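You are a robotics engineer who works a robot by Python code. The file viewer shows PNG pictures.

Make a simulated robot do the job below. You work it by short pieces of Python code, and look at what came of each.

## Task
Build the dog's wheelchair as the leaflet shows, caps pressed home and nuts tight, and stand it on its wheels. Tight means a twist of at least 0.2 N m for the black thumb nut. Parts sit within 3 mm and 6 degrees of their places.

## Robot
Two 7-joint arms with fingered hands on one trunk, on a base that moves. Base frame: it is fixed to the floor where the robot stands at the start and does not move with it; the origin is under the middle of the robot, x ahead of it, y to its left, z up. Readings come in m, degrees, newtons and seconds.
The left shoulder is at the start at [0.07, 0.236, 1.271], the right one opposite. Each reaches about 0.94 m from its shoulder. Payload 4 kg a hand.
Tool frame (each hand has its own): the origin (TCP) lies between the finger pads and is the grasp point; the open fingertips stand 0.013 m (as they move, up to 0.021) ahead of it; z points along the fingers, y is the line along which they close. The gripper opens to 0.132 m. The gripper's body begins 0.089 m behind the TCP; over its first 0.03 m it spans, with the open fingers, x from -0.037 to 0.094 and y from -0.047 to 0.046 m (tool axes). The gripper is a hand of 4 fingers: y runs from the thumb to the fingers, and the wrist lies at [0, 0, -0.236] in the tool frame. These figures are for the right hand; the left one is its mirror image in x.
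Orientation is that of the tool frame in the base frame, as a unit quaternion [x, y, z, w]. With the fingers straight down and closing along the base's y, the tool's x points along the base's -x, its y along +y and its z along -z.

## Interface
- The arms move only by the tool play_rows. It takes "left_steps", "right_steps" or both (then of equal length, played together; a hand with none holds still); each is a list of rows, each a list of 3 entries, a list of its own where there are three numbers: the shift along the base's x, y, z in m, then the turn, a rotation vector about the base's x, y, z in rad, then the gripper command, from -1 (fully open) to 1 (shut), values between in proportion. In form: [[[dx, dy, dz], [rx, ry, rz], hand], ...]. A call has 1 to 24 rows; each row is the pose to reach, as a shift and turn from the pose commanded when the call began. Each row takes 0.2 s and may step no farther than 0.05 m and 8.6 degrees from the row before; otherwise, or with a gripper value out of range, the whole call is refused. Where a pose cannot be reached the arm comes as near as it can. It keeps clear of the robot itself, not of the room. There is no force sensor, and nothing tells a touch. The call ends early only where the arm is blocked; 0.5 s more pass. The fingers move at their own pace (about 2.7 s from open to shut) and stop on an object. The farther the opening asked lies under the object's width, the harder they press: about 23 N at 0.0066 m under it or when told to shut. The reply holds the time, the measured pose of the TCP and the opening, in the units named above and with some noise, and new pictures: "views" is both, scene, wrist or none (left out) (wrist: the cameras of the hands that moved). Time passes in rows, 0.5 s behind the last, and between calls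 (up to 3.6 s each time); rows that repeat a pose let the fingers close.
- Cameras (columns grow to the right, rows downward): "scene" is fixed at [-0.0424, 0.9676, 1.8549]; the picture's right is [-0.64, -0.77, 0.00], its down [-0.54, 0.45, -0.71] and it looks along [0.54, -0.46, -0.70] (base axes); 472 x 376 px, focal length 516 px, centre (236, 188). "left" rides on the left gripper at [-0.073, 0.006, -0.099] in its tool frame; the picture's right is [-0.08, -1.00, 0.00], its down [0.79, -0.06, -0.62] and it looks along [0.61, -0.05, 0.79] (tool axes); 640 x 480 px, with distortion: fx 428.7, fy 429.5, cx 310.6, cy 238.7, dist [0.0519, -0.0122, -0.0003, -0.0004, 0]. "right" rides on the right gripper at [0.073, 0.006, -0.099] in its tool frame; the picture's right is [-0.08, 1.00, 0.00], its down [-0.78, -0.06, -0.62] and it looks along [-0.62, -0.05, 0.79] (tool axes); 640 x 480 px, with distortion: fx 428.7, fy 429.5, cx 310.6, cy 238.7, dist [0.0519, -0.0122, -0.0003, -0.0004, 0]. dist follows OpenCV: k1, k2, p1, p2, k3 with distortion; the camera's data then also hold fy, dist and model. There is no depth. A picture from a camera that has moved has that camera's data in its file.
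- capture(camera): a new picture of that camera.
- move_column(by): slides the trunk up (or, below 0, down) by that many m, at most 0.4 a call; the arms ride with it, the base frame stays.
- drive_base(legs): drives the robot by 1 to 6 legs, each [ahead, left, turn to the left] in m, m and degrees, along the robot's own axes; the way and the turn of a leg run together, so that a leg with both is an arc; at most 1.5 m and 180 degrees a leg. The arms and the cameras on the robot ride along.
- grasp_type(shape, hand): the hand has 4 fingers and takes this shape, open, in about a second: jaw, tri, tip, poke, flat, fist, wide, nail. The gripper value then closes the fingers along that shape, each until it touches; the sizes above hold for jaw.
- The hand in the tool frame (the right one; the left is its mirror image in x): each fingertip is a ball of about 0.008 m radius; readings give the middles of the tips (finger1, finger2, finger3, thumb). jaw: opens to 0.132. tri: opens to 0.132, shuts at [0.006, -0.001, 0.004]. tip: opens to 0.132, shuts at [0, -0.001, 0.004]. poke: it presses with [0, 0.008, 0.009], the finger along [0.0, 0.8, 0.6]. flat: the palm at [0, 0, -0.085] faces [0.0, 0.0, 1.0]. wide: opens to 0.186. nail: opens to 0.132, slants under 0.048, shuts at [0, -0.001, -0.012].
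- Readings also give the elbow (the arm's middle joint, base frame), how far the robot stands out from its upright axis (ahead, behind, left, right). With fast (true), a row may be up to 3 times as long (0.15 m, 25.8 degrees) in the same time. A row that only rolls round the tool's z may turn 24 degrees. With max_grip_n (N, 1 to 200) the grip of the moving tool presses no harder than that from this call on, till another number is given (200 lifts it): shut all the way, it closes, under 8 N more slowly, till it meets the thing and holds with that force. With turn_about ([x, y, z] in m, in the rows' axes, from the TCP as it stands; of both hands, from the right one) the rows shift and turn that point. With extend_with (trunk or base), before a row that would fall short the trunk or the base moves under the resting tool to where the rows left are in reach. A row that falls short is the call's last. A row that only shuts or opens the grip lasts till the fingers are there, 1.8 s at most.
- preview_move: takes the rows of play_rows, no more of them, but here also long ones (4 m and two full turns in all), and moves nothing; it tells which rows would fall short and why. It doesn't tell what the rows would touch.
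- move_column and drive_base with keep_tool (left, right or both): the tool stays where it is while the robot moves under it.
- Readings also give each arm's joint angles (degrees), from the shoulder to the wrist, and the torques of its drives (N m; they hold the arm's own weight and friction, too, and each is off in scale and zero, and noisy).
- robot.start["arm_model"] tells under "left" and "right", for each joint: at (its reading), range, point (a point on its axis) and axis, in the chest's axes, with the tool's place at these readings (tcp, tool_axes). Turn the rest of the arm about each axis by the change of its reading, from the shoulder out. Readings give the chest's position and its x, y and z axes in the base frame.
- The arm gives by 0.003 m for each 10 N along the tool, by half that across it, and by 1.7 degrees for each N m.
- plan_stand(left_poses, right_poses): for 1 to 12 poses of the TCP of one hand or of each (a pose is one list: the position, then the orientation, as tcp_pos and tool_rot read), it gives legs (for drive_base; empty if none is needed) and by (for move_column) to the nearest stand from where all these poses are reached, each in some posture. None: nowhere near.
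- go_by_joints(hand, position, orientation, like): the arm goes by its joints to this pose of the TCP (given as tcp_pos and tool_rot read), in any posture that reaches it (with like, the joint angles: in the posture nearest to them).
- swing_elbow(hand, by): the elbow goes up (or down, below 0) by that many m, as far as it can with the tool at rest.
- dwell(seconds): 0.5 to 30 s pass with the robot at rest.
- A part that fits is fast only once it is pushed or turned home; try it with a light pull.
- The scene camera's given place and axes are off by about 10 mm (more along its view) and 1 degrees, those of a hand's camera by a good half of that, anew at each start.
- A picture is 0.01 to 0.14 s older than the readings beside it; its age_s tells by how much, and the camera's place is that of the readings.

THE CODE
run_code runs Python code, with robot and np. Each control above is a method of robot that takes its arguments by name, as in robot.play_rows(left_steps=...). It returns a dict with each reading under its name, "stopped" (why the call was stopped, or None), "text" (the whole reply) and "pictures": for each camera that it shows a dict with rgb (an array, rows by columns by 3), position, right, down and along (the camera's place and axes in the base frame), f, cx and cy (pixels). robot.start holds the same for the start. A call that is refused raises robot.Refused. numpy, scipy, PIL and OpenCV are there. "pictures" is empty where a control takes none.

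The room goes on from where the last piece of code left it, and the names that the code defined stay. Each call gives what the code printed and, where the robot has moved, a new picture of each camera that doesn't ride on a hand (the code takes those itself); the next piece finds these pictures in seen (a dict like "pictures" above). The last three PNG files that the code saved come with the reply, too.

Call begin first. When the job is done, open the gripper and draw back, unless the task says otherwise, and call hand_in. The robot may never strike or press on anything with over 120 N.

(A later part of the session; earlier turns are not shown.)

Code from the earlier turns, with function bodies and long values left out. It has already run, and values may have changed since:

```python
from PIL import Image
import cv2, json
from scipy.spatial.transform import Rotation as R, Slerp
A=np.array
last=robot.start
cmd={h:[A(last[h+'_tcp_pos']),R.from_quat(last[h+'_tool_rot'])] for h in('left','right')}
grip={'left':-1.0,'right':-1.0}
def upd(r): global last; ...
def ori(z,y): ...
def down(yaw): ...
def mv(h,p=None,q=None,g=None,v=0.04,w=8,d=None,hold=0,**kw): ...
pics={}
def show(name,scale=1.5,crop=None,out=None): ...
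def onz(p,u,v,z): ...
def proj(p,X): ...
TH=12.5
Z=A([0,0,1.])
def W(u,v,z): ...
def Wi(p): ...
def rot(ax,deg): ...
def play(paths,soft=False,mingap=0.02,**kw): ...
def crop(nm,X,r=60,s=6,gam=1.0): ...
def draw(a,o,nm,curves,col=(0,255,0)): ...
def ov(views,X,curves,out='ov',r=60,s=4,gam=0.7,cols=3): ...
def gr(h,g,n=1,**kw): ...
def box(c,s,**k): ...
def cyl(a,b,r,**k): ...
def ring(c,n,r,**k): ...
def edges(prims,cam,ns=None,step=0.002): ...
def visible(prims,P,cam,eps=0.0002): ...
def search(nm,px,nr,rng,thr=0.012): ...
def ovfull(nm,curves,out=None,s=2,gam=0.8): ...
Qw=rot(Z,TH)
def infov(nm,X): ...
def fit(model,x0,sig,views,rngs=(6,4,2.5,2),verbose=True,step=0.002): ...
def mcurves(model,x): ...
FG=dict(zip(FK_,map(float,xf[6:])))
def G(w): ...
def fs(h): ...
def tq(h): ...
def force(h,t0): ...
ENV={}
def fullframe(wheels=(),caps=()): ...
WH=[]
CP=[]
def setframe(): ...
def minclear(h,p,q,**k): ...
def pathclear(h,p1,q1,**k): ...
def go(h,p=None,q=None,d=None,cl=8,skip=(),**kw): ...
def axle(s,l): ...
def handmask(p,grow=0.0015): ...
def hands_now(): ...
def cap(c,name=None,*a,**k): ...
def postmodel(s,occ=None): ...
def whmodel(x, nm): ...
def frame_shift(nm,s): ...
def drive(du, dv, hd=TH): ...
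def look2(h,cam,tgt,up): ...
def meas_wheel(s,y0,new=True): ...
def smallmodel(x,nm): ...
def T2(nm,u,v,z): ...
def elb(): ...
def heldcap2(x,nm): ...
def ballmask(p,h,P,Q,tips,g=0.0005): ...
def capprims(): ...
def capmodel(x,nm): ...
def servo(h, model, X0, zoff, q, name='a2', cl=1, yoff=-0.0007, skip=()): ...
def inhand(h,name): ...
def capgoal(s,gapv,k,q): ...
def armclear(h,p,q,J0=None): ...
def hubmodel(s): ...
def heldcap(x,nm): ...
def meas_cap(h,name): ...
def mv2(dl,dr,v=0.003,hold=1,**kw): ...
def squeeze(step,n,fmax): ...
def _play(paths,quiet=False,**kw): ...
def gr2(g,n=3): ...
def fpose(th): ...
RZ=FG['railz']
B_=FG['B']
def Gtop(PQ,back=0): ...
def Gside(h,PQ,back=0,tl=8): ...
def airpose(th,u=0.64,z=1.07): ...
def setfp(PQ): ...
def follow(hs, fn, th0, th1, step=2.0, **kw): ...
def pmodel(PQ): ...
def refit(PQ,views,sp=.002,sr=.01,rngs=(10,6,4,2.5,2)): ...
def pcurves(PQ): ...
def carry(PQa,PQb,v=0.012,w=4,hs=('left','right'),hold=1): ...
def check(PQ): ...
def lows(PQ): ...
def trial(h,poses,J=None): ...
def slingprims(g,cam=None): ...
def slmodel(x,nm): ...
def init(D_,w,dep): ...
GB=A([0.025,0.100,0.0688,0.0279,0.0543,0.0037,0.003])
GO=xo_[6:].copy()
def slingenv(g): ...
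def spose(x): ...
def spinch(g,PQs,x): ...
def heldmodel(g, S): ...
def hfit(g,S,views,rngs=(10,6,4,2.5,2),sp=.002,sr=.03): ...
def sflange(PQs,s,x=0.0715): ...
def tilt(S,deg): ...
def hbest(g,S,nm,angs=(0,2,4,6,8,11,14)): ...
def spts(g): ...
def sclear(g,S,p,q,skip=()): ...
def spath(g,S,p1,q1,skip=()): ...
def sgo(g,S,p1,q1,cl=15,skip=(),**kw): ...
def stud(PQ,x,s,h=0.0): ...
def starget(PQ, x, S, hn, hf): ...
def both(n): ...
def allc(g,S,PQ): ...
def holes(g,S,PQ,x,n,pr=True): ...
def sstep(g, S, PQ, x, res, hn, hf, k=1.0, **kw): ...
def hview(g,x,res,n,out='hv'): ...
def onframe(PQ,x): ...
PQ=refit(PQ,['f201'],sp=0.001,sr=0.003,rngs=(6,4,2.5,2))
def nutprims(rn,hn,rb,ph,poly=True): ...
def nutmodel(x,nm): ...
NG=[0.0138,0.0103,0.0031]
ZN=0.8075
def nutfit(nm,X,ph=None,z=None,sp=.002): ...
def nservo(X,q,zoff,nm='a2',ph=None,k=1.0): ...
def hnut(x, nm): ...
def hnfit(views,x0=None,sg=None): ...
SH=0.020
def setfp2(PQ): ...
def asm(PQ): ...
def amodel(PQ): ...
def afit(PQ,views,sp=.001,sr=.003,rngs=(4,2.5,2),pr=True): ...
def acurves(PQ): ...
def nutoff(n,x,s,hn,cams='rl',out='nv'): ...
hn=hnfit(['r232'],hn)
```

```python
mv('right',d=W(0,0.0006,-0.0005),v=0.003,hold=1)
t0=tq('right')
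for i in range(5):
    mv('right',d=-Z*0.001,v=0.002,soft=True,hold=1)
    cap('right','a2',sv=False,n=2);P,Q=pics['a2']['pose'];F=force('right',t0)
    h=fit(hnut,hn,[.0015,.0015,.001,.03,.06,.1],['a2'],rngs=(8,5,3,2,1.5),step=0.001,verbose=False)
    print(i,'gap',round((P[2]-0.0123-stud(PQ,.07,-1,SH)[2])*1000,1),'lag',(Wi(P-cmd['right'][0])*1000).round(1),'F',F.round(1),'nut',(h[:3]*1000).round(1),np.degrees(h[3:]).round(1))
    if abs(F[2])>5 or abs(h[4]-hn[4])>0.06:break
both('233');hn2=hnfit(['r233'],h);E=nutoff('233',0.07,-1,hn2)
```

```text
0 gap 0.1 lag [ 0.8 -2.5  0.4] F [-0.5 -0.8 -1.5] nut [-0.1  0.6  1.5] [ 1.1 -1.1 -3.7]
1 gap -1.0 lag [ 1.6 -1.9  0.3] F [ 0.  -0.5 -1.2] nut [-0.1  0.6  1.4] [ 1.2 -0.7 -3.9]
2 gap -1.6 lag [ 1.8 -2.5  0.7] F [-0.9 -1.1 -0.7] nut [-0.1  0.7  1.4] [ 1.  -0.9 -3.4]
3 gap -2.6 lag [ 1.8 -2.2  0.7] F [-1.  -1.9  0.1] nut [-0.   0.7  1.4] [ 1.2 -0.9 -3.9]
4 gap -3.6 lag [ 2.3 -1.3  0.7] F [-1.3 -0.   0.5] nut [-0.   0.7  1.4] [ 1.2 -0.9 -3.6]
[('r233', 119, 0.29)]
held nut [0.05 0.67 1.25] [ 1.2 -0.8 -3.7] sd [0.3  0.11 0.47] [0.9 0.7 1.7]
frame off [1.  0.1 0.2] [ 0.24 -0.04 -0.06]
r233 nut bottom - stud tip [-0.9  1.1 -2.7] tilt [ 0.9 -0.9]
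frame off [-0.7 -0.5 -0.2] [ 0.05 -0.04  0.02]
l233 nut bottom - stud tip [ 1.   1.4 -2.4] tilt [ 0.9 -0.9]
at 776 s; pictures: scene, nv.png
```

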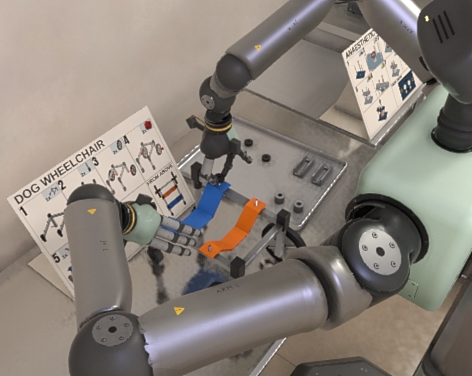

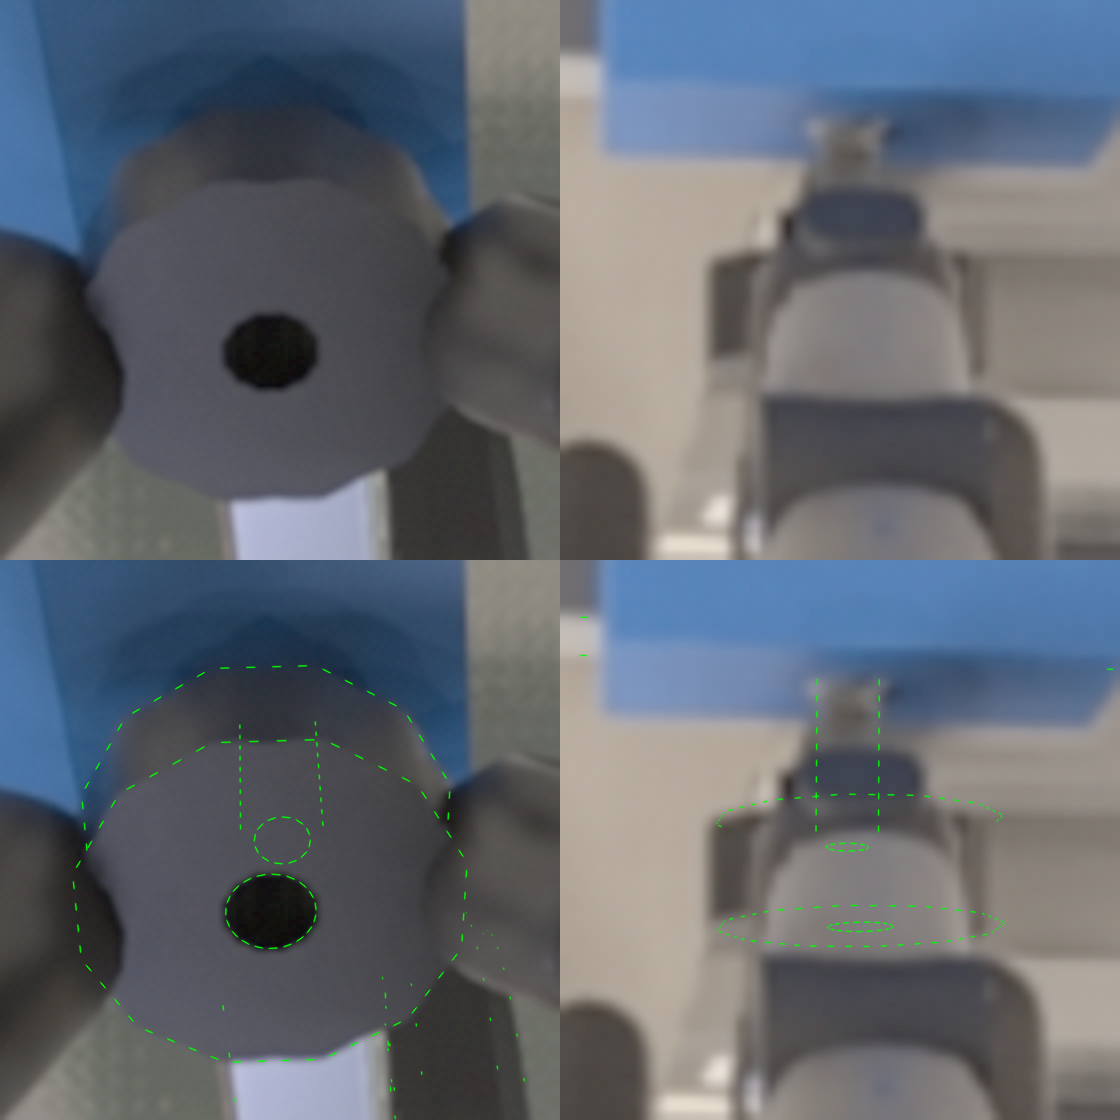

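```python
mv('right',d=W(0,-0.0007,-0.0005),v=0.003,hold=1)
hn=hn2
def ndown(n,x,s,hn,t0,step=0.001,fm=4.5):
    for i in range(n):
        mv('right',d=-Z*step,v=0.002,soft=True,hold=1)
        cap('right','a2',sv=False,n=2);P,Q=pics['a2']['pose'];F=force('right',t0)
        h=fit(hnut,hn,[.0015,.0015,.001,.03,.06,.1],['a2'],rngs=(8,5,3,2,1.5),step=0.001,verbose=False)
        gp=P[2]-0.0123-stud(PQ,x,s,0.003)[2]
        print(i,'over flange',round(gp*1000,1),'lag',(Wi(P-cmd['right'][0])*1000).round(1),'F',F.round(1),'nut',(h[:3]*1000).round(1),np.degrees(h[3:]).round(1))
        if abs(F[2])>fm or abs(h[4]-hn[4])>0.06 or gp<0.001:break
    return h
h=ndown(10,0.07,-1,hn,t0)
both('234');hn2=hnfit(['r234'],h);E=nutoff('234',0.07,-1,hn2)
```

```text
0 over flange 11.9 lag [ 1.3 -1.3  0.7] F [-0.6 -1.7  0.1] nut [0.1 0.7 1.1] [ 1.1 -0.7 -3.7]
1 over flange 9.8 lag [ 2.6 -2.1 -0.4] F [-1.7 -1.3  0.6] nut [0.1 0.6 1.1] [ 1.2  0.1 -3.7]
2 over flange 9.7 lag [ 1.3 -2.5  0.5] F [ 0.7 -3.5 -1.1] nut [0.1 0.1 1. ] [ 1.1 -0.9 -3.3]
3 over flange 8.8 lag [ 2.3 -3.5  0.6] F [-0.7 -3.4 -0.3] nut [ 0.2 -0.2  1. ] [ 1.  -0.8 -3.5]
4 over flange 6.6 lag [ 2.  -2.2 -0.6] F [-1.6 -1.9  1. ] nut [ 0.2 -0.3  1.2] [ 1.   0.3 -4.1]
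5 over flange 6.7 lag [ 2.  -2.3  0.5] F [-1.8 -2.1  1.8] nut [ 0.2 -0.2  1.1] [ 0.9  0.3 -4.3]
6 over flange 6.0 lag [ 1.  -3.4  0.8] F [-1.1 -2.2 -2.1] nut [ 0.1 -0.3  1.2] [ 0.8 -0.1 -4. ]
7 over flange 6.7 lag [ 0.9 -3.4  2.5] F [-1.3 -0.2 -4.6] nut [-0.  -0.2  0.8] [ 0.7  0.3 -4.2]
[('r234', 121, 0.41)]
held nut [ 0.1  -0.16  0.6 ] [ 0.4  0.4 -4.6] sd [0.34 0.11 0.5 ] [0.9 0.7 1.9]
frame off [ 0.4 -0.2  0.7] [ 0.18 -0.08 -0.21]
r234 nut bottom - stud tip [-1.2 -0.4 -9.4] tilt [-0.3 -0.5]
frame off [-1.  -1.4  0. ] [ 0.03 -0.05 -0.2 ]
l234 nut bottom - stud tip [ 0.6  0.3 -8.3] tilt [-0.3 -0.5]
at 781 s; pictures: scene, nv.png
```

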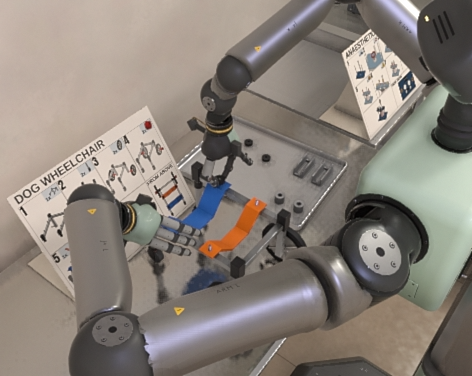

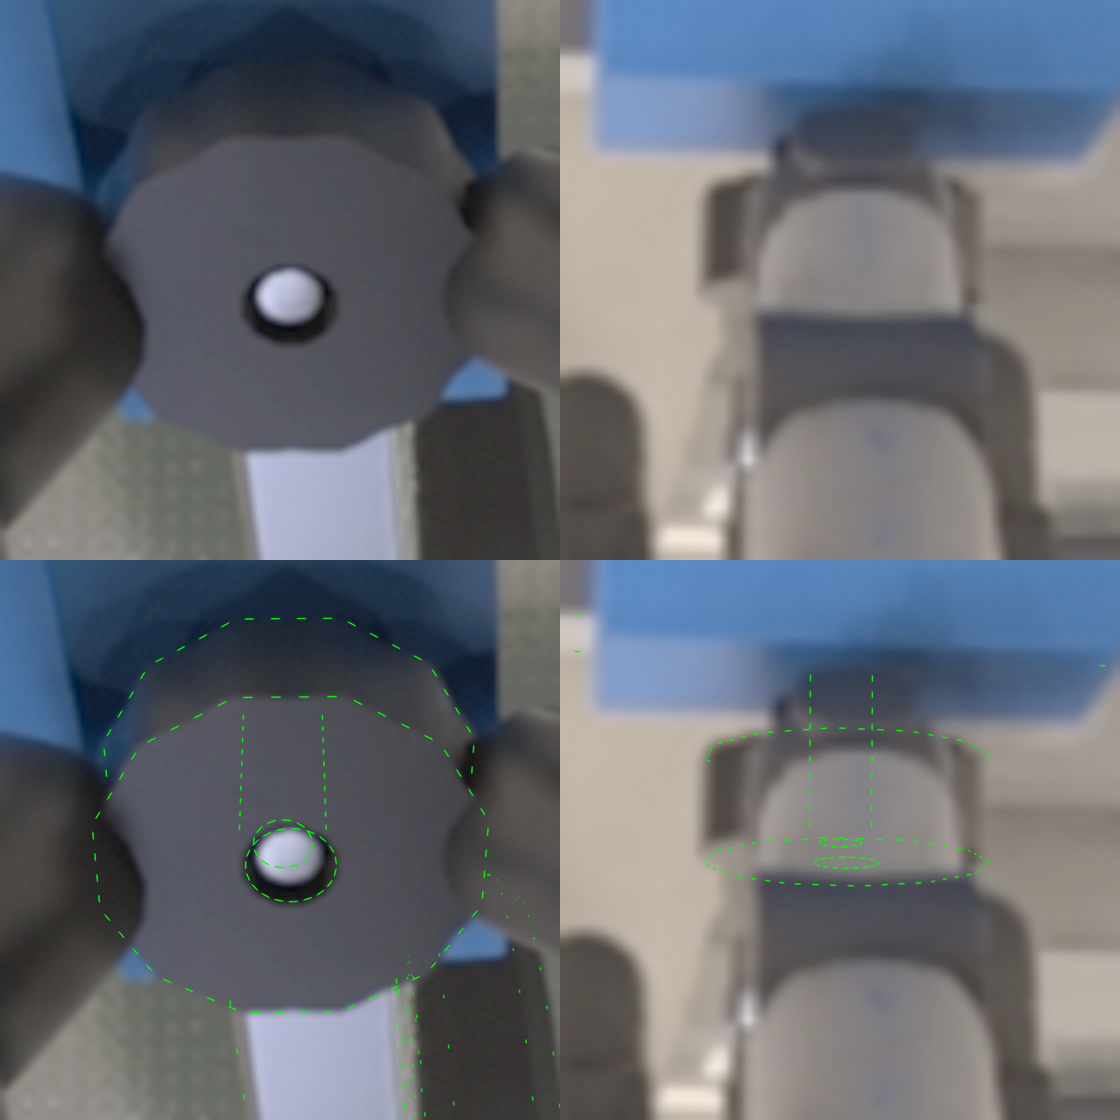

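```python
def yawof(q): 
    y=Wi(q.apply([0,1,0]));return np.degrees(np.arctan2(y[1],y[0]))%360
def tq7(n=3):
    o=[]
    for i in range(n): upd(robot.capture(camera='right')) if False else None;o.append(tq('right')[6])
    return np.mean(o)
def turn(deg,dz=0,w=6,hold=1):
    p,q=cmd['right'];return mv('right',p+Z*dz,rot(Z,-deg)*q,w=w,hold=hold,soft=True)
def nstate(x,s,hn,t0,nm='a2'):
    cap('right',nm,sv=False,n=2);P,Q=pics[nm]['pose'];F=force('right',t0)
    h=fit(hnut,hn,[.0015,.0015,.001,.03,.06,.1],[nm],rngs=(8,5,3,2,1.5),step=0.001,verbose=False)
    print('yaw %.0f'%yawof(Q),'over',round((P[2]-0.0123-stud(PQ,x,s,0.003)[2])*1000,1),'xy',(Wi(P-stud(PQ,x,s))[:2]*1000).round(1),'lagz %.1f'%((P-cmd['right'][0])[2]*1000),'F',F.round(1),'t7 %.3f'%tq('right')[6],'nut',(h[:3]*1000).round(1),np.degrees(h[3:]).round(1),'w',last['right_gripper_width'])
    return h
hn=hn2;h=nstate(0.07,-1,hn,t0)
for i in range(3):
    turn(30);h=nstate(0.07,-1,h,t0)
both('235');E=nutoff('235',0.07,-1,h)
```

```text
yaw 270 over 6.7 xy [-1.4 -1.2] lagz 2.5 F [-1.3 -0.2 -4.6] t7 -0.070 nut [ 0.2 -0.2  0.4] [ 0.2  0.6 -4.5] w 0.0234
yaw 240 over 5.4 xy [-1.4 -1. ] lagz 1.2 F [-2.2  0.2 -4.6] t7 0.010 nut [0.  0.1 0.4] [-0.2 -0.3 -3.7] w 0.0234
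yaw 210 over 6.1 xy [-1.5 -1.4] lagz 1.9 F [-4.3 -2.3 -1.6] t7 -0.100 nut [-0.3 -0.1  0.5] [-0.6  0.1 -3. ] w 0.0234
yaw 180 over 6.1 xy [-1.8 -2.2] lagz 1.9 F [-4.9  0.3 -1.8] t7 -0.030 nut [-0.2 -0.1  0.7] [-0.4  0.  -3.1] w 0.0234
frame off [ 0.3 -0.8  0.4] [-0.03  0.05 -0.36]
r235 nut bottom - stud tip [-1.5 -0.7 -9.9] tilt [ 0.2 -0. ]
frame off [-1.3 -1.3 -0.1] [ 0.03 -0.01 -0.5 ]
l235 nut bottom - stud tip [-0.3 -0.2 -9.2] tilt [ 0.2 -0. ]
at 786 s; pictures: scene, nv.png
```

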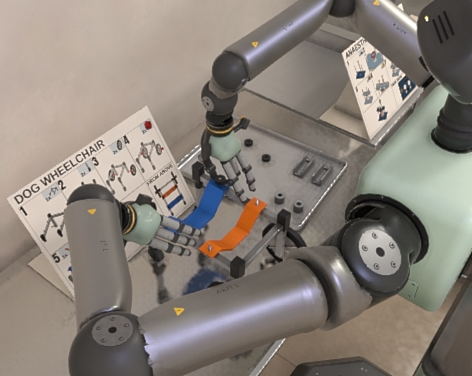

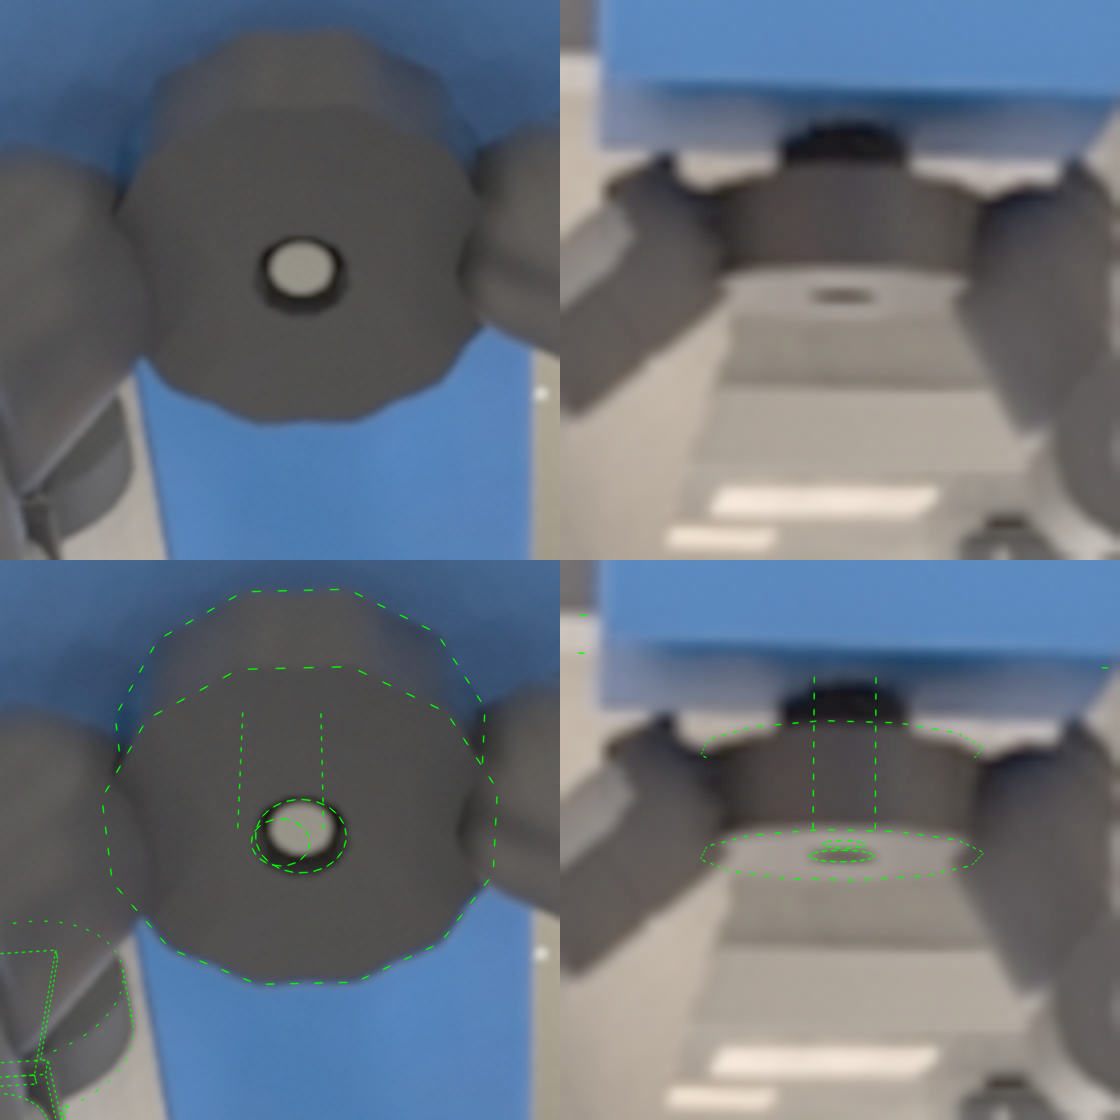

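```python
PQ=afit(PQ,['l235','r235']);setfp2(PQ)
def fyaw(PQ0,nm='a3'):
    cap('left',nm,sv=False,n=2);y=fit(amodel(PQ0),np.zeros(6),[.003,.003,.0005,.002,.002,.02],[nm],rngs=(10,6,4,2.5,2),step=0.003,verbose=False)
    return y
for i in range(8):
    turn(15);h=nstate(0.07,-1,h,t0);y=fyaw(PQ);print('    frame',(y[:2]*1000).round(1),np.degrees(y[5]).round(2))
    if abs(np.degrees(y[5]))>1.5 or abs(np.degrees(h[5])+3)>6:break
both('236');E=nutoff('236',0.07,-1,h)
```

```text
frame off [-0.4 -0.7  0.2] [-0.03  0.06 -0.7 ]
yaw 165 over 6.1 xy [ 0.1 -0.3] lagz 2.1 F [-5.2  1.4  0.4] t7 -0.130 nut [-0.4 -0.   0.8] [-0.1 -0.  -3.3] w 0.0234
    frame [-0.8 -0.7] 0.1
yaw 150 over 6.1 xy [ 0.4 -0.1] lagz 2.1 F [-5.3  1.5  0.8] t7 -0.050 nut [-0.3 -0.1  0.9] [ 0.1 -0.1 -2.9] w 0.0234
    frame [-1.  -0.6] 0.08
yaw 135 over 6.3 xy [ 1.1 -0.1] lagz 2.3 F [-5.7  1.5  1.1] t7 -0.120 nut [-0.3 -0.1  0.7] [ 0.3  0.2 -3.1] w 0.0234
    frame [-1.1 -0.6] 0.07
yaw 120 over 5.6 xy [ 0.6 -0.2] lagz 1.6 F [-6.1  1.   0.1] t7 -0.060 nut [-0.5 -0.   0.4] [ 0.2  1.3 -3.5] w 0.0234
    frame [-1.5 -0.5] 0.04
yaw 105 over 4.9 xy [0.2 0.2] lagz 0.9 F [-5.   2.1 -0.3] t7 -0.030 nut [-0.2 -0.   0.3] [ 0.2  1.4 -3.6] w 0.0234
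    frame [-1.4 -0.8] 0.05
yaw 90 over 5.4 xy [ 0.1 -0.5] lagz 1.4 F [-6.   1.3 -0.6] t7 -0.070 nut [-0.2  0.1  0.2] [ 0.2  1.4 -3.9] w 0.0238
    frame [-1.4 -1. ] 0.05
yaw 75 over 4.8 xy [ 0.3 -0.2] lagz 0.7 F [-4.7  3.1 -1.8] t7 -0.020 nut [-0.3  0.   0.2] [-0.1  0.8 -3.7] w 0.0238
    frame [-1.3 -0.7] 0.09
yaw 60 over 5.2 xy [ 0.2 -0.5] lagz 1.2 F [-3.2  2.1 -0.5] t7 -0.090 nut [-0.2  0.2  0.6] [-0.3 -0.7 -3.2] w 0.023
    frame [-1.  -0.8] 0.11
frame off [-1.   0.5  0.2] [ 0.   -0.01  0.05]
r236 nut bottom - stud tip [  1.6  -1.1 -10.6] tilt [-0.6  0.2]
frame off [-1.  -0.8 -0.5] [ 0.02 -0.06  0.06]
l236 nut bottom - stud tip [ 1.9 -0.1 -9.4] tilt [-0.6  0.2]
at 794 s; pictures: scene, nv.png
```

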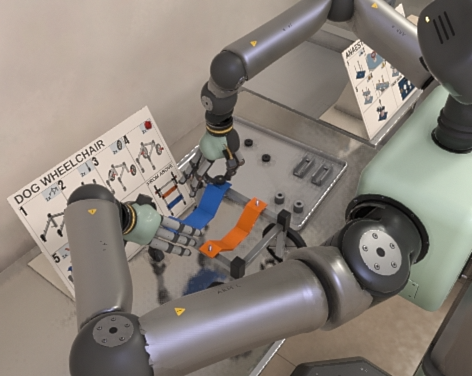

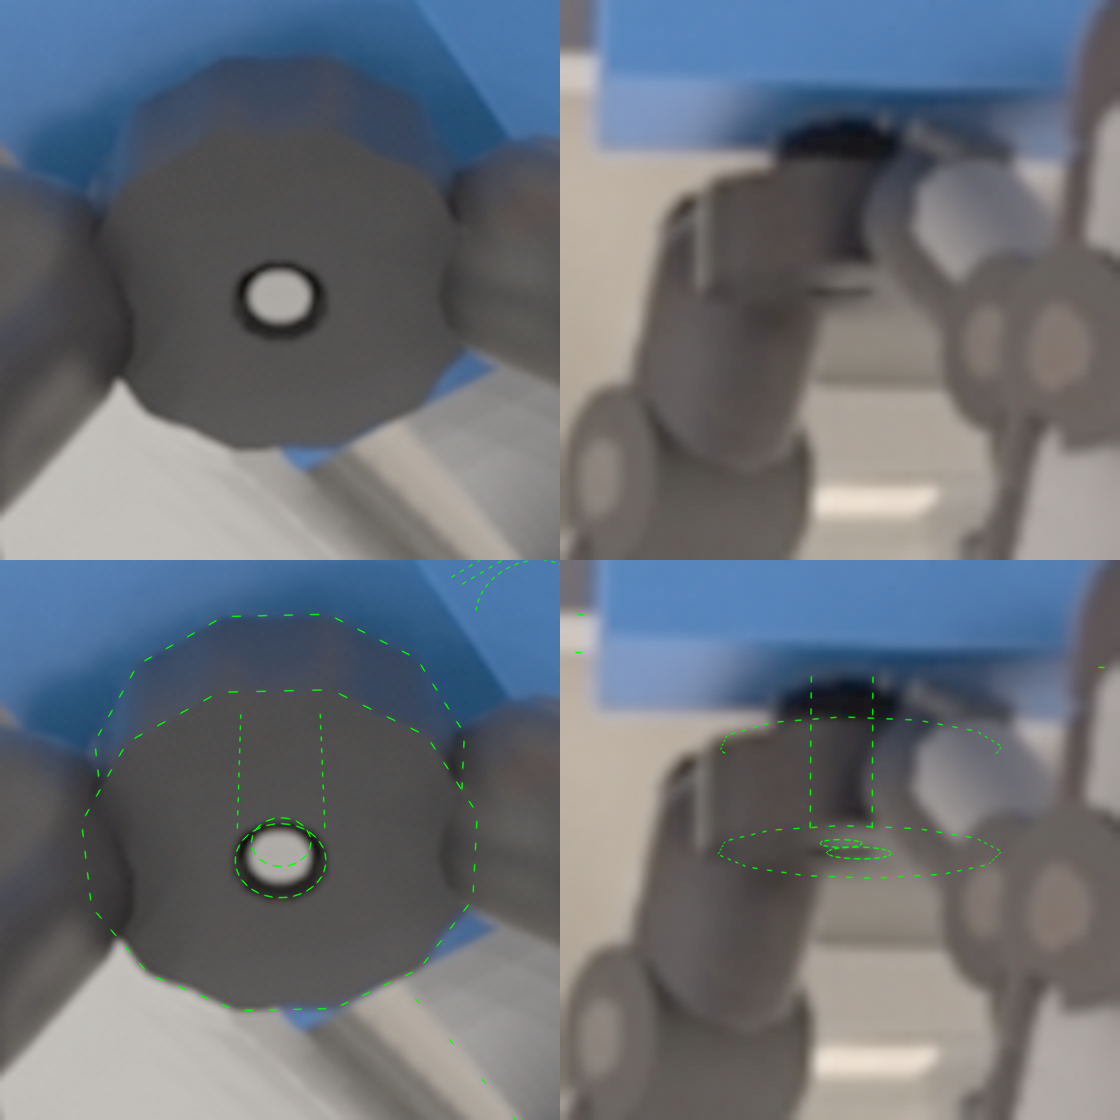

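```python
gr('right',G(0.038));print(A(last['right_fingertips'])*1000)
mv('right',d=Z*0.014,v=0.007)
turn(-120,w=16,hold=1)
both('237');PQ=afit(PQ,['l237','r237']);setfp2(PQ)
ims=[]
for nm,r_ in(('r237',70),('l237',28)):
    a,o=crop(nm,stud(PQ,0.07,-1,0.012),r_,280//r_,0.6);ims.append(a)
Image.fromarray(np.hstack(ims)).save('nv.png')
```

```text
[[ 22.9 103.6 -11.8]
 [  0.2  26.6   5.2]
 [-22.9  98.1  -8.2]
 [  0.  -28.6   1.8]]
frame off [-1.4  0.1 -0.3] [ 0.1  -0.18  0.2 ]
at 798 s; pictures: scene, nv.png
```

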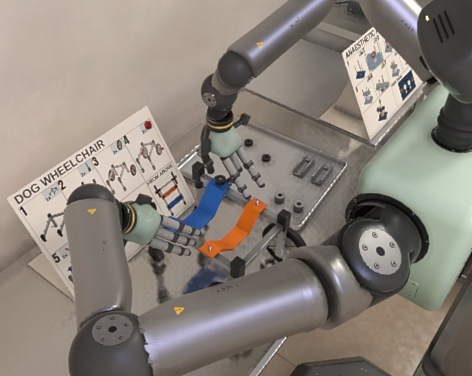

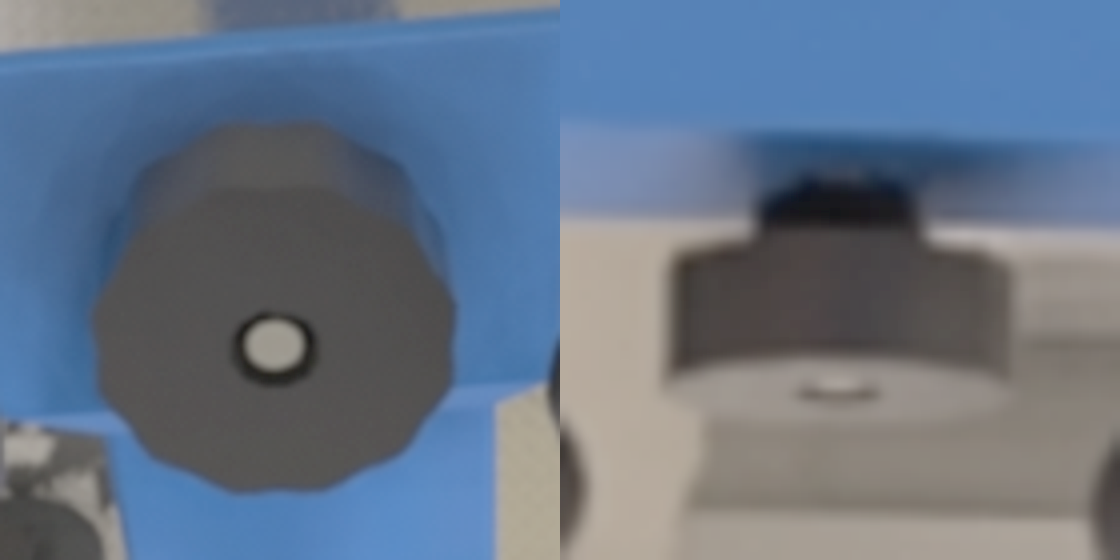

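```python
def yawto(yaw,w=16):
    d=(yaw-YAW[0]);YAW[0]=yaw
    n=int(np.ceil(abs(d)/100)) or 1
    for i in range(n): turn(-d/n,w=w,hold=1 if i==n-1 else 0)
def regrip(x,s,yaw,hb,gw=0.017,lift=0.014):
    # hand is open, `lift` above the working height; hb = height of the disc's underside over the flange
    yawto(yaw)
    X=stud(PQ,x,s,0.003+hb);ph=None
    for it,(zo,k) in enumerate(((0.004,1.0),(0.0,0.7),(0.0,0.5))):
        cap('right','a2',sv=False,n=2);xf_=nutfit('a2',X,ph,z=X[2]);ph=xf_[3];X=W(*xf_[:2],X[2]);P,Q=pics['a2']['pose']
        yw=yawof(Q);dy=(np.degrees(ph)-yw+15)%30-15
        if it>0: dy=0
        q=ori([0,0,-1],rot(Z,dy).apply(Q.apply([0,1,0])))
        d=X+Z*(0.0125+zo)-q.apply([0.0002,0.0,0])-P
        if it==2 and np.linalg.norm(d)<0.0008: break
        d[:2]*=k;YAW[0]+=dy
        mv('right',cmd['right'][0]+d,q*Q.inv()*cmd['right'][1],v=0.005,hold=1)
    print('regrip at yaw %.0f'%YAW[0],'last error',(Wi(d)*1000).round(1),'J',last['right_joint angles'])
    gr('right',G(0.030));w=gr('right',G(gw),n=2)
    cap('right','a2',sv=False,n=2);h=fit(hnut,[0,0,0.002,0,0,-0.03],[.0015,.0015,.001,.02,.02,.1],['a2'],rngs=(8,5,3,2,1.5),step=0.001,verbose=False)
    print('w',w,'nut',(h[:3]*1000).round(1),np.degrees(h[3:]).round(1));return h
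def t7(n=4):
    o=[]
    for i in range(n): play({'right':[(*cmd['right'],grip['right'])]},soft=True);o.append(tq('right')[6])
    return np.mean(o),np.std(o)
YAW=[180.]
print(cmd['right'][0][2]-stud(PQ,.07,-1,.003)[2])
h=regrip(0.07,-1,300,0.0058)
print(t7())
t0=tq('right')
for i in range(8):
    turn(30,dz=-0.0001);YAW[0]-=30;h=nstate(0.07,-1,h,t0);y=fyaw(PQ);print('    frame',(y[:2]*1000).round(1),np.degrees(y[5]).round(2))
    if abs(np.degrees(y[5]))>1.5 or abs(np.degrees(h[5])+3)>6 or tq('right')[6]<-0.25:break
both('238');E=nutoff('238',0.07,-1,h)
```

```text
0.030510502491204128
regrip at yaw 298 last error [-0.1 -0.3  1.3] J [125.2, 1.7, -130.4, 97.6, -46.6, 30.1, -113.3]
w 0.0223 nut [ 0.6 -0.3  0.9] [-0.1 -0.7 -0.7]
(np.float64(-0.15), np.float64(0.053851648071345036))
yaw 268 over 5.6 xy [-0.4 -1.5] lagz 0.3 F [-1.6 -0.7 -0.9] t7 -0.090 nut [ 1.  -0.5  0.5] [-0.  -0.4  1. ] w 0.0221
    frame [-0.1 -0.8] -0.11
yaw 238 over 5.4 xy [-0.  -1.8] lagz 0.2 F [-1.9  0.3  0.2] t7 -0.070 nut [ 1.  -0.2  0.2] [ 0.  -0.7  1.6] w 0.0221
    frame [ 0.5 -1.5] -0.45
yaw 209 over 5.4 xy [-0.3 -1.7] lagz 0.3 F [-3.9  1.3  0.4] t7 -0.020 nut [ 0.9 -0.3  0.5] [ 0.  -0.7  2.1] w 0.0221
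    frame [ 0.5 -2.1] -0.64
yaw 178 over 5.8 xy [-0.6 -0.9] lagz 0.8 F [-3.4  2.  -0.2] t7 -0.050 nut [ 0.8 -0.3  0.7] [ 0.2 -0.7  2.1] w 0.0221
    frame [-0.8 -1.8] -0.72
yaw 148 over 4.8 xy [-0.3 -1.5] lagz -0.1 F [-4.4  1.5  1.5] t7 -0.140 nut [ 0.8 -0.2  0.6] [ 0.2 -0.7  2.3] w 0.022
    frame [-0.5 -1.8] -0.73
yaw 118 over 5.2 xy [-0.6 -2.3] lagz 0.4 F [-5.1  2.3 -0.5] t7 -0.040 nut [ 0.6 -0.2  0.4] [ 0.3 -1.1  2.4] w 0.022
    frame [-1.5 -2.2] -0.86
yaw 88 over 5.0 xy [-0.2 -1.8] lagz 0.3 F [-4.   5.6  0.7] t7 -0.160 nut [ 0.8 -0.3  0.5] [ 0.4 -1.2  2.7] w 0.022
    frame [-1.5 -1.9] -0.84
yaw 59 over 4.7 xy [-0.5 -2. ] lagz 0.1 F [-4.6  2.2  1.5] t7 -0.030 nut [ 0.6 -0.2  0.7] [ 0.  -0.9  3.1] w 0.0219
    frame [-1.5 -0.6] -0.79
frame off [-0.3 -0.5 -0.4] [ 0.03  0.05 -0.01]
r238 nut bottom - stud tip [ -0.6  -1.5 -10.5] tilt [-0.3  0.7]
frame off [-1.6 -0.5 -0.1] [-0.14  0.12 -0.56]
l238 nut bottom - stud tip [  1.3  -1.3 -10.2] tilt [-0.3  0.7]
at 819 s; pictures: scene, nv.png
```

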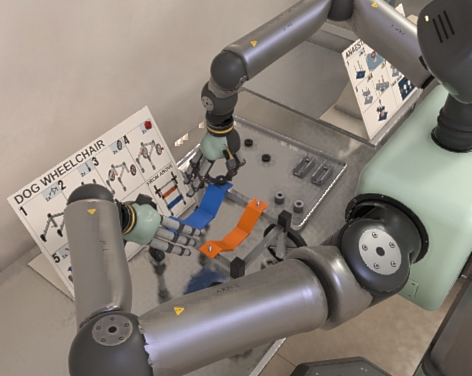

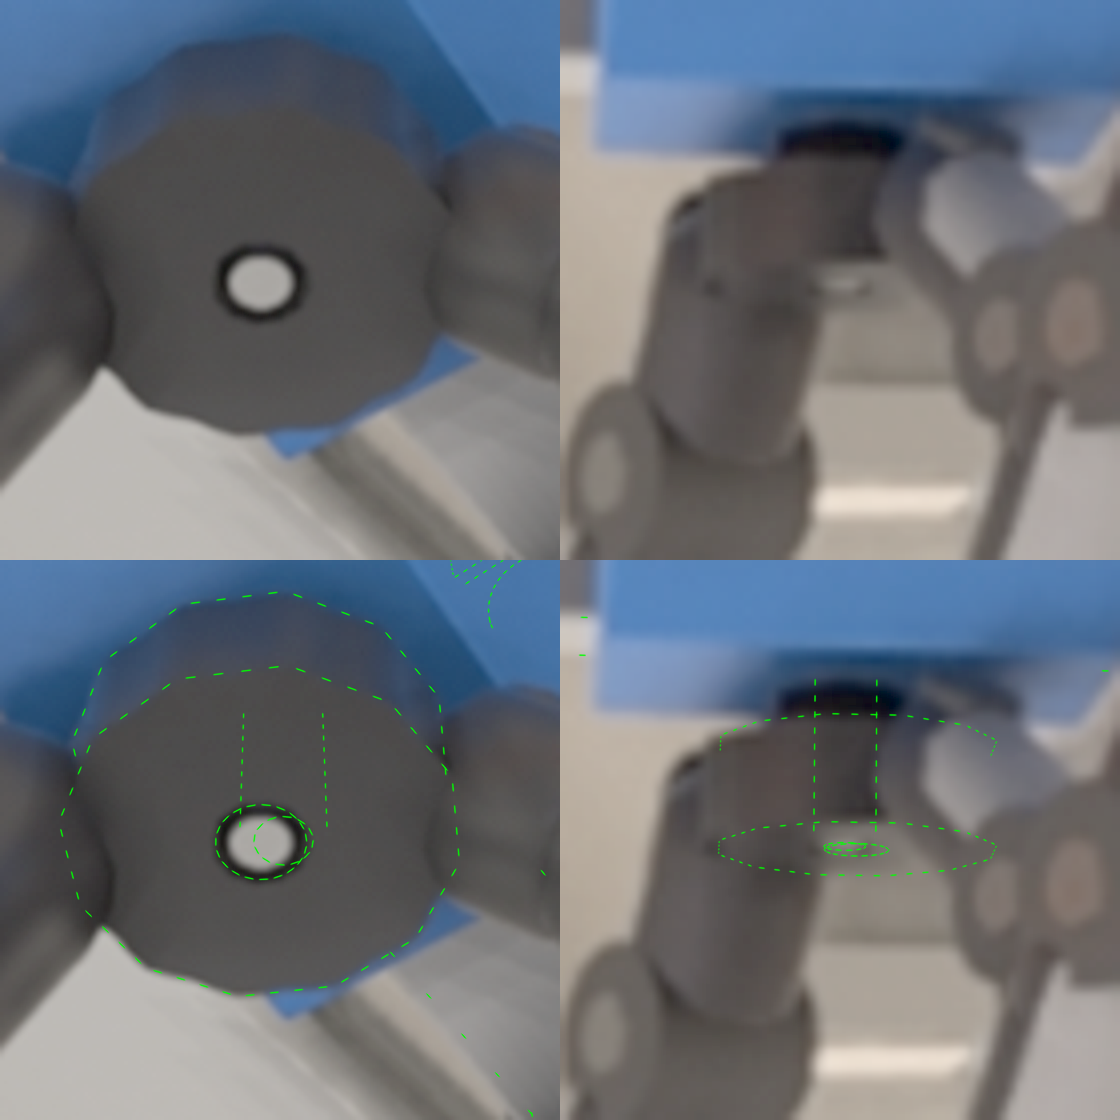

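```python
def release(lift=0.014):
    gr('right',G(0.038));mv('right',d=Z*lift,v=0.007)
release();both('239');PQ=afit(PQ,['l239','r239'],sp=.002,sr=.01,rngs=(8,5,3,2));setfp2(PQ)
h=regrip(0.07,-1,300,0.0052);h0=h.copy()
t0=tq('right')
for i in range(12):
    turn(20,dz=-0.00005);YAW[0]-=20;h=nstate(0.07,-1,h,t0);y=fyaw(PQ);print('    frame',(y[:2]*1000).round(1),np.degrees(y[5]).round(2))
    if abs(np.degrees(y[5]))>1.8 or abs(np.degrees(h[5]-h0[5]))>7 or tq('right')[6]<-0.27:break
print(t7(6))
both('240');E=nutoff('240',0.07,-1,h)
```

```text
frame off [-1.3 -0.6 -0. ] [-0.23  0.13 -0.72]
regrip at yaw 307 last error [-0.9 -0.2 -0.3] J [125.2, 1.9, -130.0, 98.6, -47.1, 29.3, -121.3]
w 0.0213 nut [ 3.  -0.2  1.3] [ 0.  -0.7 -3. ]
yaw 287 over 4.3 xy [-2.1 -0.5] lagz 0.2 F [-0.4 -1.2  0.3] t7 -0.010 nut [ 3.4 -0.5  1. ] [-0.1 -0.8 -3. ] w 0.0214
    frame [ 1.1 -0.3] 0.3
yaw 267 over 4.7 xy [-1.6  0.5] lagz 0.6 F [-1.2 -0.9 -0.2] t7 -0.080 nut [ 3.8 -0.9  0.7] [-0.  -0.6 -2.2] w 0.0216
    frame [ 1.1 -0.4] 0.28
yaw 247 over 4.8 xy [-2.7  0.2] lagz 0.8 F [-2.2 -0.4 -0.2] t7 -0.070 nut [ 4.1 -0.5  0.5] [-0.1 -0.9 -1.7] w 0.0217
    frame [ 1.9 -1.6] -0.2
yaw 227 over 4.6 xy [-1.5 -0.3] lagz 0.7 F [-0.6 -0.3 -0.4] t7 -0.140 nut [ 4.2 -0.6  0.2] [-0.  -0.7 -1.6] w 0.0219
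    frame [ 2.4 -2.7] -0.58
yaw 207 over 4.8 xy [-2.  -1.5] lagz 0.9 F [-2.9 -0.5  0.3] t7 -0.080 nut [ 4.5 -0.7  0.2] [-0.1 -0.6 -1.8] w 0.0213
    frame [ 1.5 -3.5] -1.12
yaw 187 over 5.3 xy [-1.6 -1.5] lagz 1.4 F [-4.4  0.3  2.1] t7 -0.140 nut [ 4.6 -0.5  0.5] [ 0.  -0.4 -1.3] w 0.02
    frame [ 0.6 -4.2] -1.52
yaw 167 over 4.5 xy [-0.8 -1.3] lagz 0.7 F [-3.2  0.8  1. ] t7 -0.040 nut [ 4.7 -0.4  0.7] [ 0.2 -0.6 -1.3] w 0.02
    frame [ 0.1 -4.2] -1.6
yaw 147 over 4.2 xy [-1.  -1.2] lagz 0.5 F [-4.   2.4 -1.4] t7 -0.060 nut [ 4.9 -0.6  0.3] [ 0.2 -0.8 -0.9] w 0.0204
    frame [-1.6 -3.9] -1.7
yaw 127 over 5.1 xy [-1.2  0. ] lagz 1.4 F [-3.3  3.9 -1.2] t7 -0.070 nut [ 5.3 -0.9  0.1] [ 0.4 -0.6 -1.1] w 0.0203
    frame [-2.4 -4. ] -1.17
yaw 107 over 4.4 xy [-1.3 -0.7] lagz 0.8 F [-3.6  4.6 -0.5] t7 -0.010 nut [ 5.4 -1.  -0.2] [ 0.5 -1.  -0.5] w 0.0203
    frame [-1.8 -4.9] -0.95
yaw 87 over 4.2 xy [-0.5 -1.8] lagz 0.6 F [-3.   5.5 -2.6] t7 0.050 nut [ 5.5 -1.1 -0.2] [ 0.3 -0.8 -0.7] w 0.0203
    frame [-2.8 -2.9] -1.02
yaw 67 over 4.8 xy [-1.  -1.4] lagz 1.3 F [-3.6  4.1  1.1] t7 -0.050 nut [ 5.4 -0.9  0.2] [ 0.2 -0.9 -0.1] w 0.0199
    frame [-1.8 -0.6] -1.15
(np.float64(-0.041666666666666664), np.float64(0.030776975521032316))
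frame off [0.7 0.5 0.1] [-0.02 -0.03  0.02]
r240 nut bottom - stud tip [ -6.8  -0.5 -10.5] tilt [-0.6  0.7]
frame off [-0.1 -1.3 -0.5] [-0.07 -0.27 -0.14]
l240 nut bottom - stud tip [ -6.8   1.3 -10. ] tilt [-0.6  0.7]
at 850 s; pictures: scene, nv.png
```

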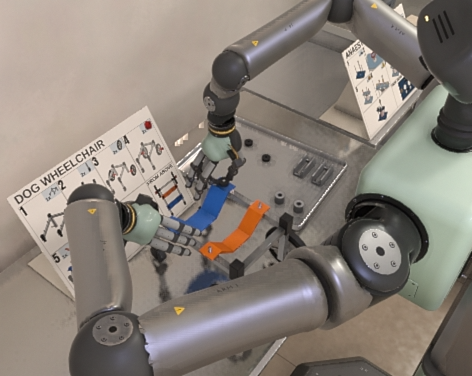

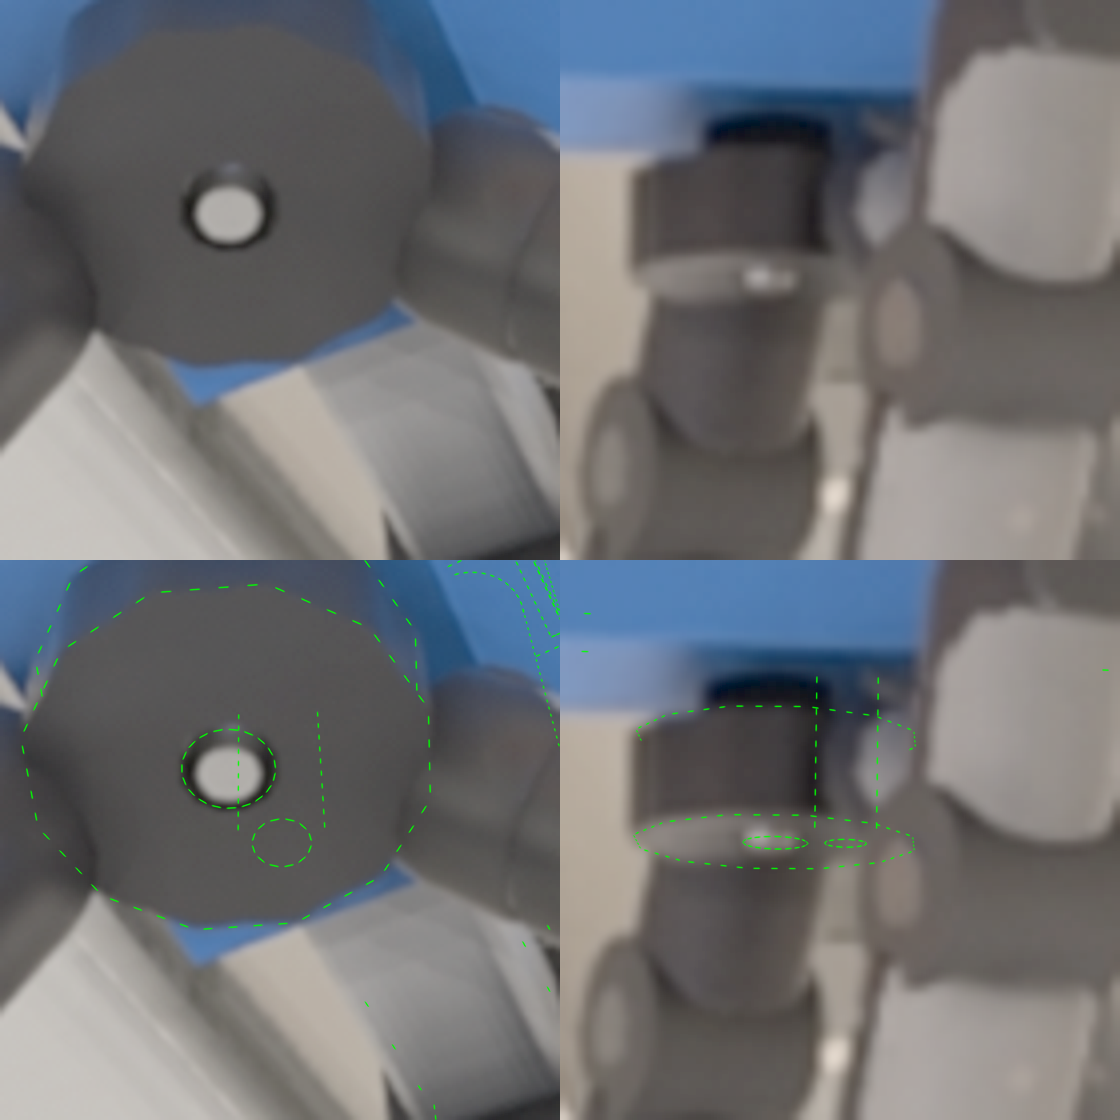

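```python
release();yawto(180)
both('241')
def score(model,x,nm,step=0.003):
    pr,P,Q=model(x,nm);cam=Q.inv().apply(pics[nm]['position']-P);E,Tn,_=edges(pr,cam,None,step);Xw=P+Q.apply(E);v=visible(pr,E,cam)&infov(nm,Xw);px=proj(nm,Xw[v]);t=proj(nm,Xw[v]+1e-4*Q.apply(Tn[v]))-px;t/=np.linalg.norm(t,axis=1)[:,None]+1e-12
    dd,ok,w=search(nm,px,np.c_[-t[:,1],t[:,0]],2);return (w*ok*np.exp(-(dd/0.9)**2)).sum()
def tipblob(nm,X,r=40):
    # bright stud tip inside the dark nut
    c=proj(nm,X)[0];g=pics[nm]['rgb'].astype(float).min(2);rp=0.002*429/np.linalg.norm(pics[nm]['position']-X)
    yy,xx=np.mgrid[-int(5*rp):int(5*rp)+1,-int(5*rp):int(5*rp)+1];rr=np.hypot(xx,yy*1.15)
    k1=(rr<rp*0.9)*1.;k2=((rr>rp*1.3)&(rr<rp*4.5))*1.;S=cv2.filter2D(g,-1,k1/k1.sum()-k2/k2.sum())-0.7*np.sqrt(np.maximum(cv2.filter2D(g*g,-1,k2/k2.sum())-cv2.filter2D(g,-1,k2/k2.sum())**2,0))
    x0,y0=int(c[0])-r,int(c[1])-r;x0=max(x0,0);y0=max(y0,0);sub=S[y0:y0+2*r,x0:x0+2*r];j,i=np.unravel_index(sub.argmax(),sub.shape);u,v=x0+i,y0+j
    n=int(rp*1.4)+1;p=g[v-n:v+n+1,u-n:u+n+1];yy,xx=np.mgrid[-n:n+1,-n:n+1];m=np.clip((p-(p[n,n]*0.5+p.min()*0.5))/(p[n,n]*0.25-p.min()*0.25+1e-6),0,1)*(np.hypot(xx,yy)<=n)
    u2,v2=u+(m*xx).sum()/m.sum(),v+(m*yy).sum()/m.sum()
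    return onz(pics[nm],u2,v2,X[2]),sub.max(),(u2,v2)
Xs,sc,uv=tipblob('r241',stud(PQ,.07,-1,SH));d=Xs-stud(PQ,.07,-1,SH);print(sc,uv,Wi(d)*1000)
def relocate(PQ,x,s,Xs,views):
    c=stud(PQ,x,s,SH);out=[]
    for a in(-3,-2,-1,0,1,2,3):
        dq=rot(Z,a);P1=(A([Xs[0],Xs[1],c[2]])+dq.apply(PQ[0]-c),dq*PQ[1]);out.append((sum(score(amodel(P1),np.zeros(6),nm) for nm in views),a,P1))
    sc,a,P1=max(out,key=lambda t:t[0]);P2=afit(P1,views,sp=.001,sr=.005,rngs=(6,4,2.5,2),pr=False)
    print('frame at',[Wi(stud(P2,xx,ss))[:2].round(4).tolist() for xx in(.07,.18) for ss in(-1,1)],'z',[round(stud(P2,xx,ss)[2],4) for xx in(.07,.18) for ss in(-1,1)]);return P2
PQ=relocate(PQ,0.07,-1,Xs,['l241','r241']);setfp2(PQ)
ovfull('l241',acurves(PQ),s=1.5)
ims=[]
for nm,r_ in(('r241',70),('l241',28)):
    a,o=crop(nm,stud(PQ,0.07,-1,0.012),r_,280//r_,0.6);ims.append(a)
Image.fromarray(np.hstack(ims)).save('nv.png')
```

```text
55.44807854023353 (np.float64(320.16395984412145), np.float64(198.13351833095902)) [-5.6203 -0.2165  0.    ]
frame at [[0.7192, 0.2773], [0.7258, 0.4472], [0.6093, 0.2816], [0.6158, 0.4514]] z [np.float64(0.9784), np.float64(0.9778), np.float64(0.9778), np.float64(0.9772)]
at 856 s; pictures: scene, o_l241.png, nv.png
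```

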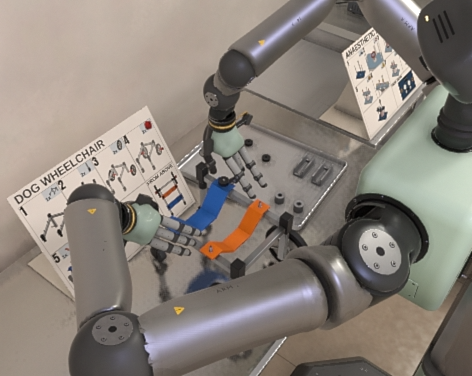

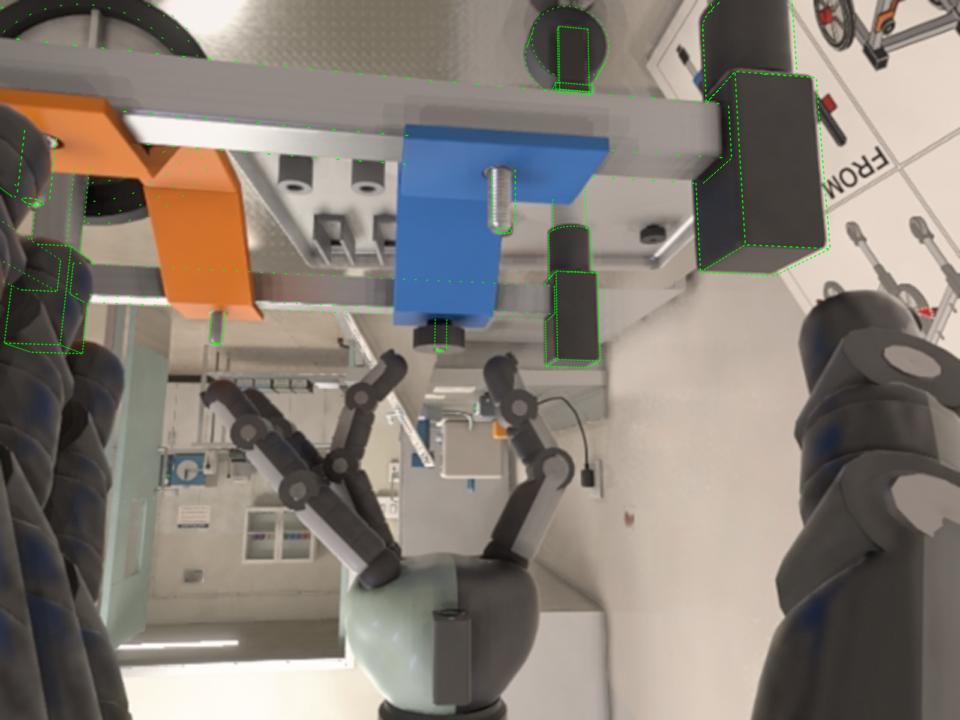

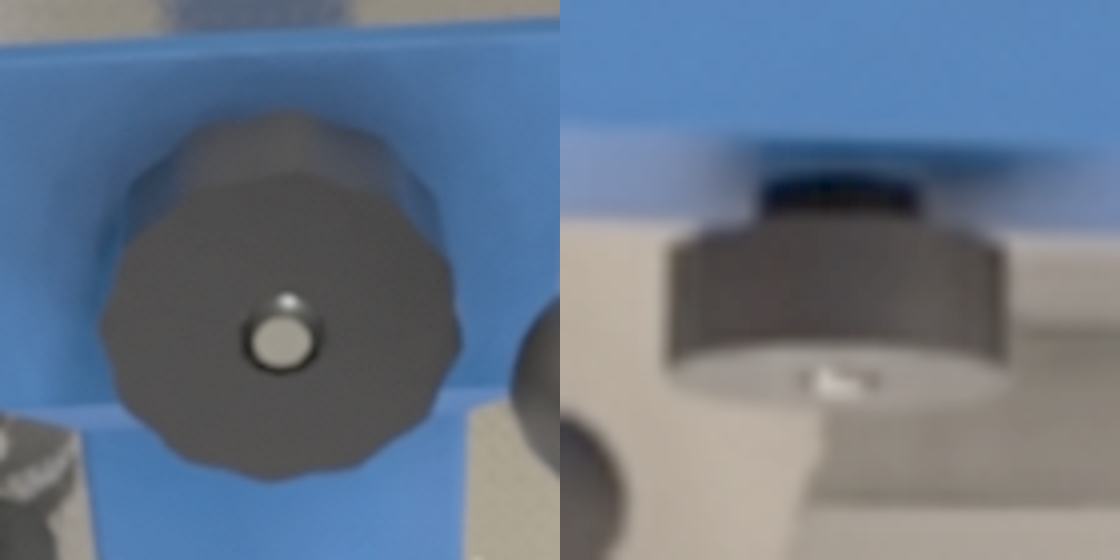

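```python
def nutenv(x,s,hb=0.005): 
    c=stud(PQ,x,s,0.003+hb);return ([cyl([0,0,0],[0,0,0.0105],0.014)],c,Qw)
ON={'nRB':(0.07,-1)}
def setall(PQ):
    setfp2(PQ)
    for k,(x,s) in ON.items(): ENV[k]=nutenv(x,s)
setall(PQ)
go('right',d=Z*0.06,cl=3)
N1=W(0.7979,-0.0243,ZN)
go('right',W(0.72,0.05,1.05),down(130+TH),cl=25)
p,q=look2('right',W(0.80,-0.20,0.93),N1+Z*0.005,Z);print(Wi(p))
trial('right',[(p+Z*0.1,q),(p,q)])
go('right',p+Z*0.1,q,cl=20);gr('right',G(0.07));go('right',p,q,cl=15,hold=1)
cap('right','n210',sv=False)
ov(['n210'],N1+Z*0.005,mcurves(nutmodel,[*Wi(N1),0,*NG]),'nv',r=60,s=6,gam=0.6);show('n210',1.5)
```

```text
[ 0.799  -0.0993  0.8588]
right [ 0.799  -0.0993  0.9588] e 0.000 [ 119.   47. -146.   80.  -48.   40.  -58.] racks 119.3
right [ 0.799  -0.0993  0.8588] e 0.000 [ 105.   45. -144.   75.  -39.   36.  -58.] tray 28.1
at 865 s; pictures: scene, nv.png, n210.png
```

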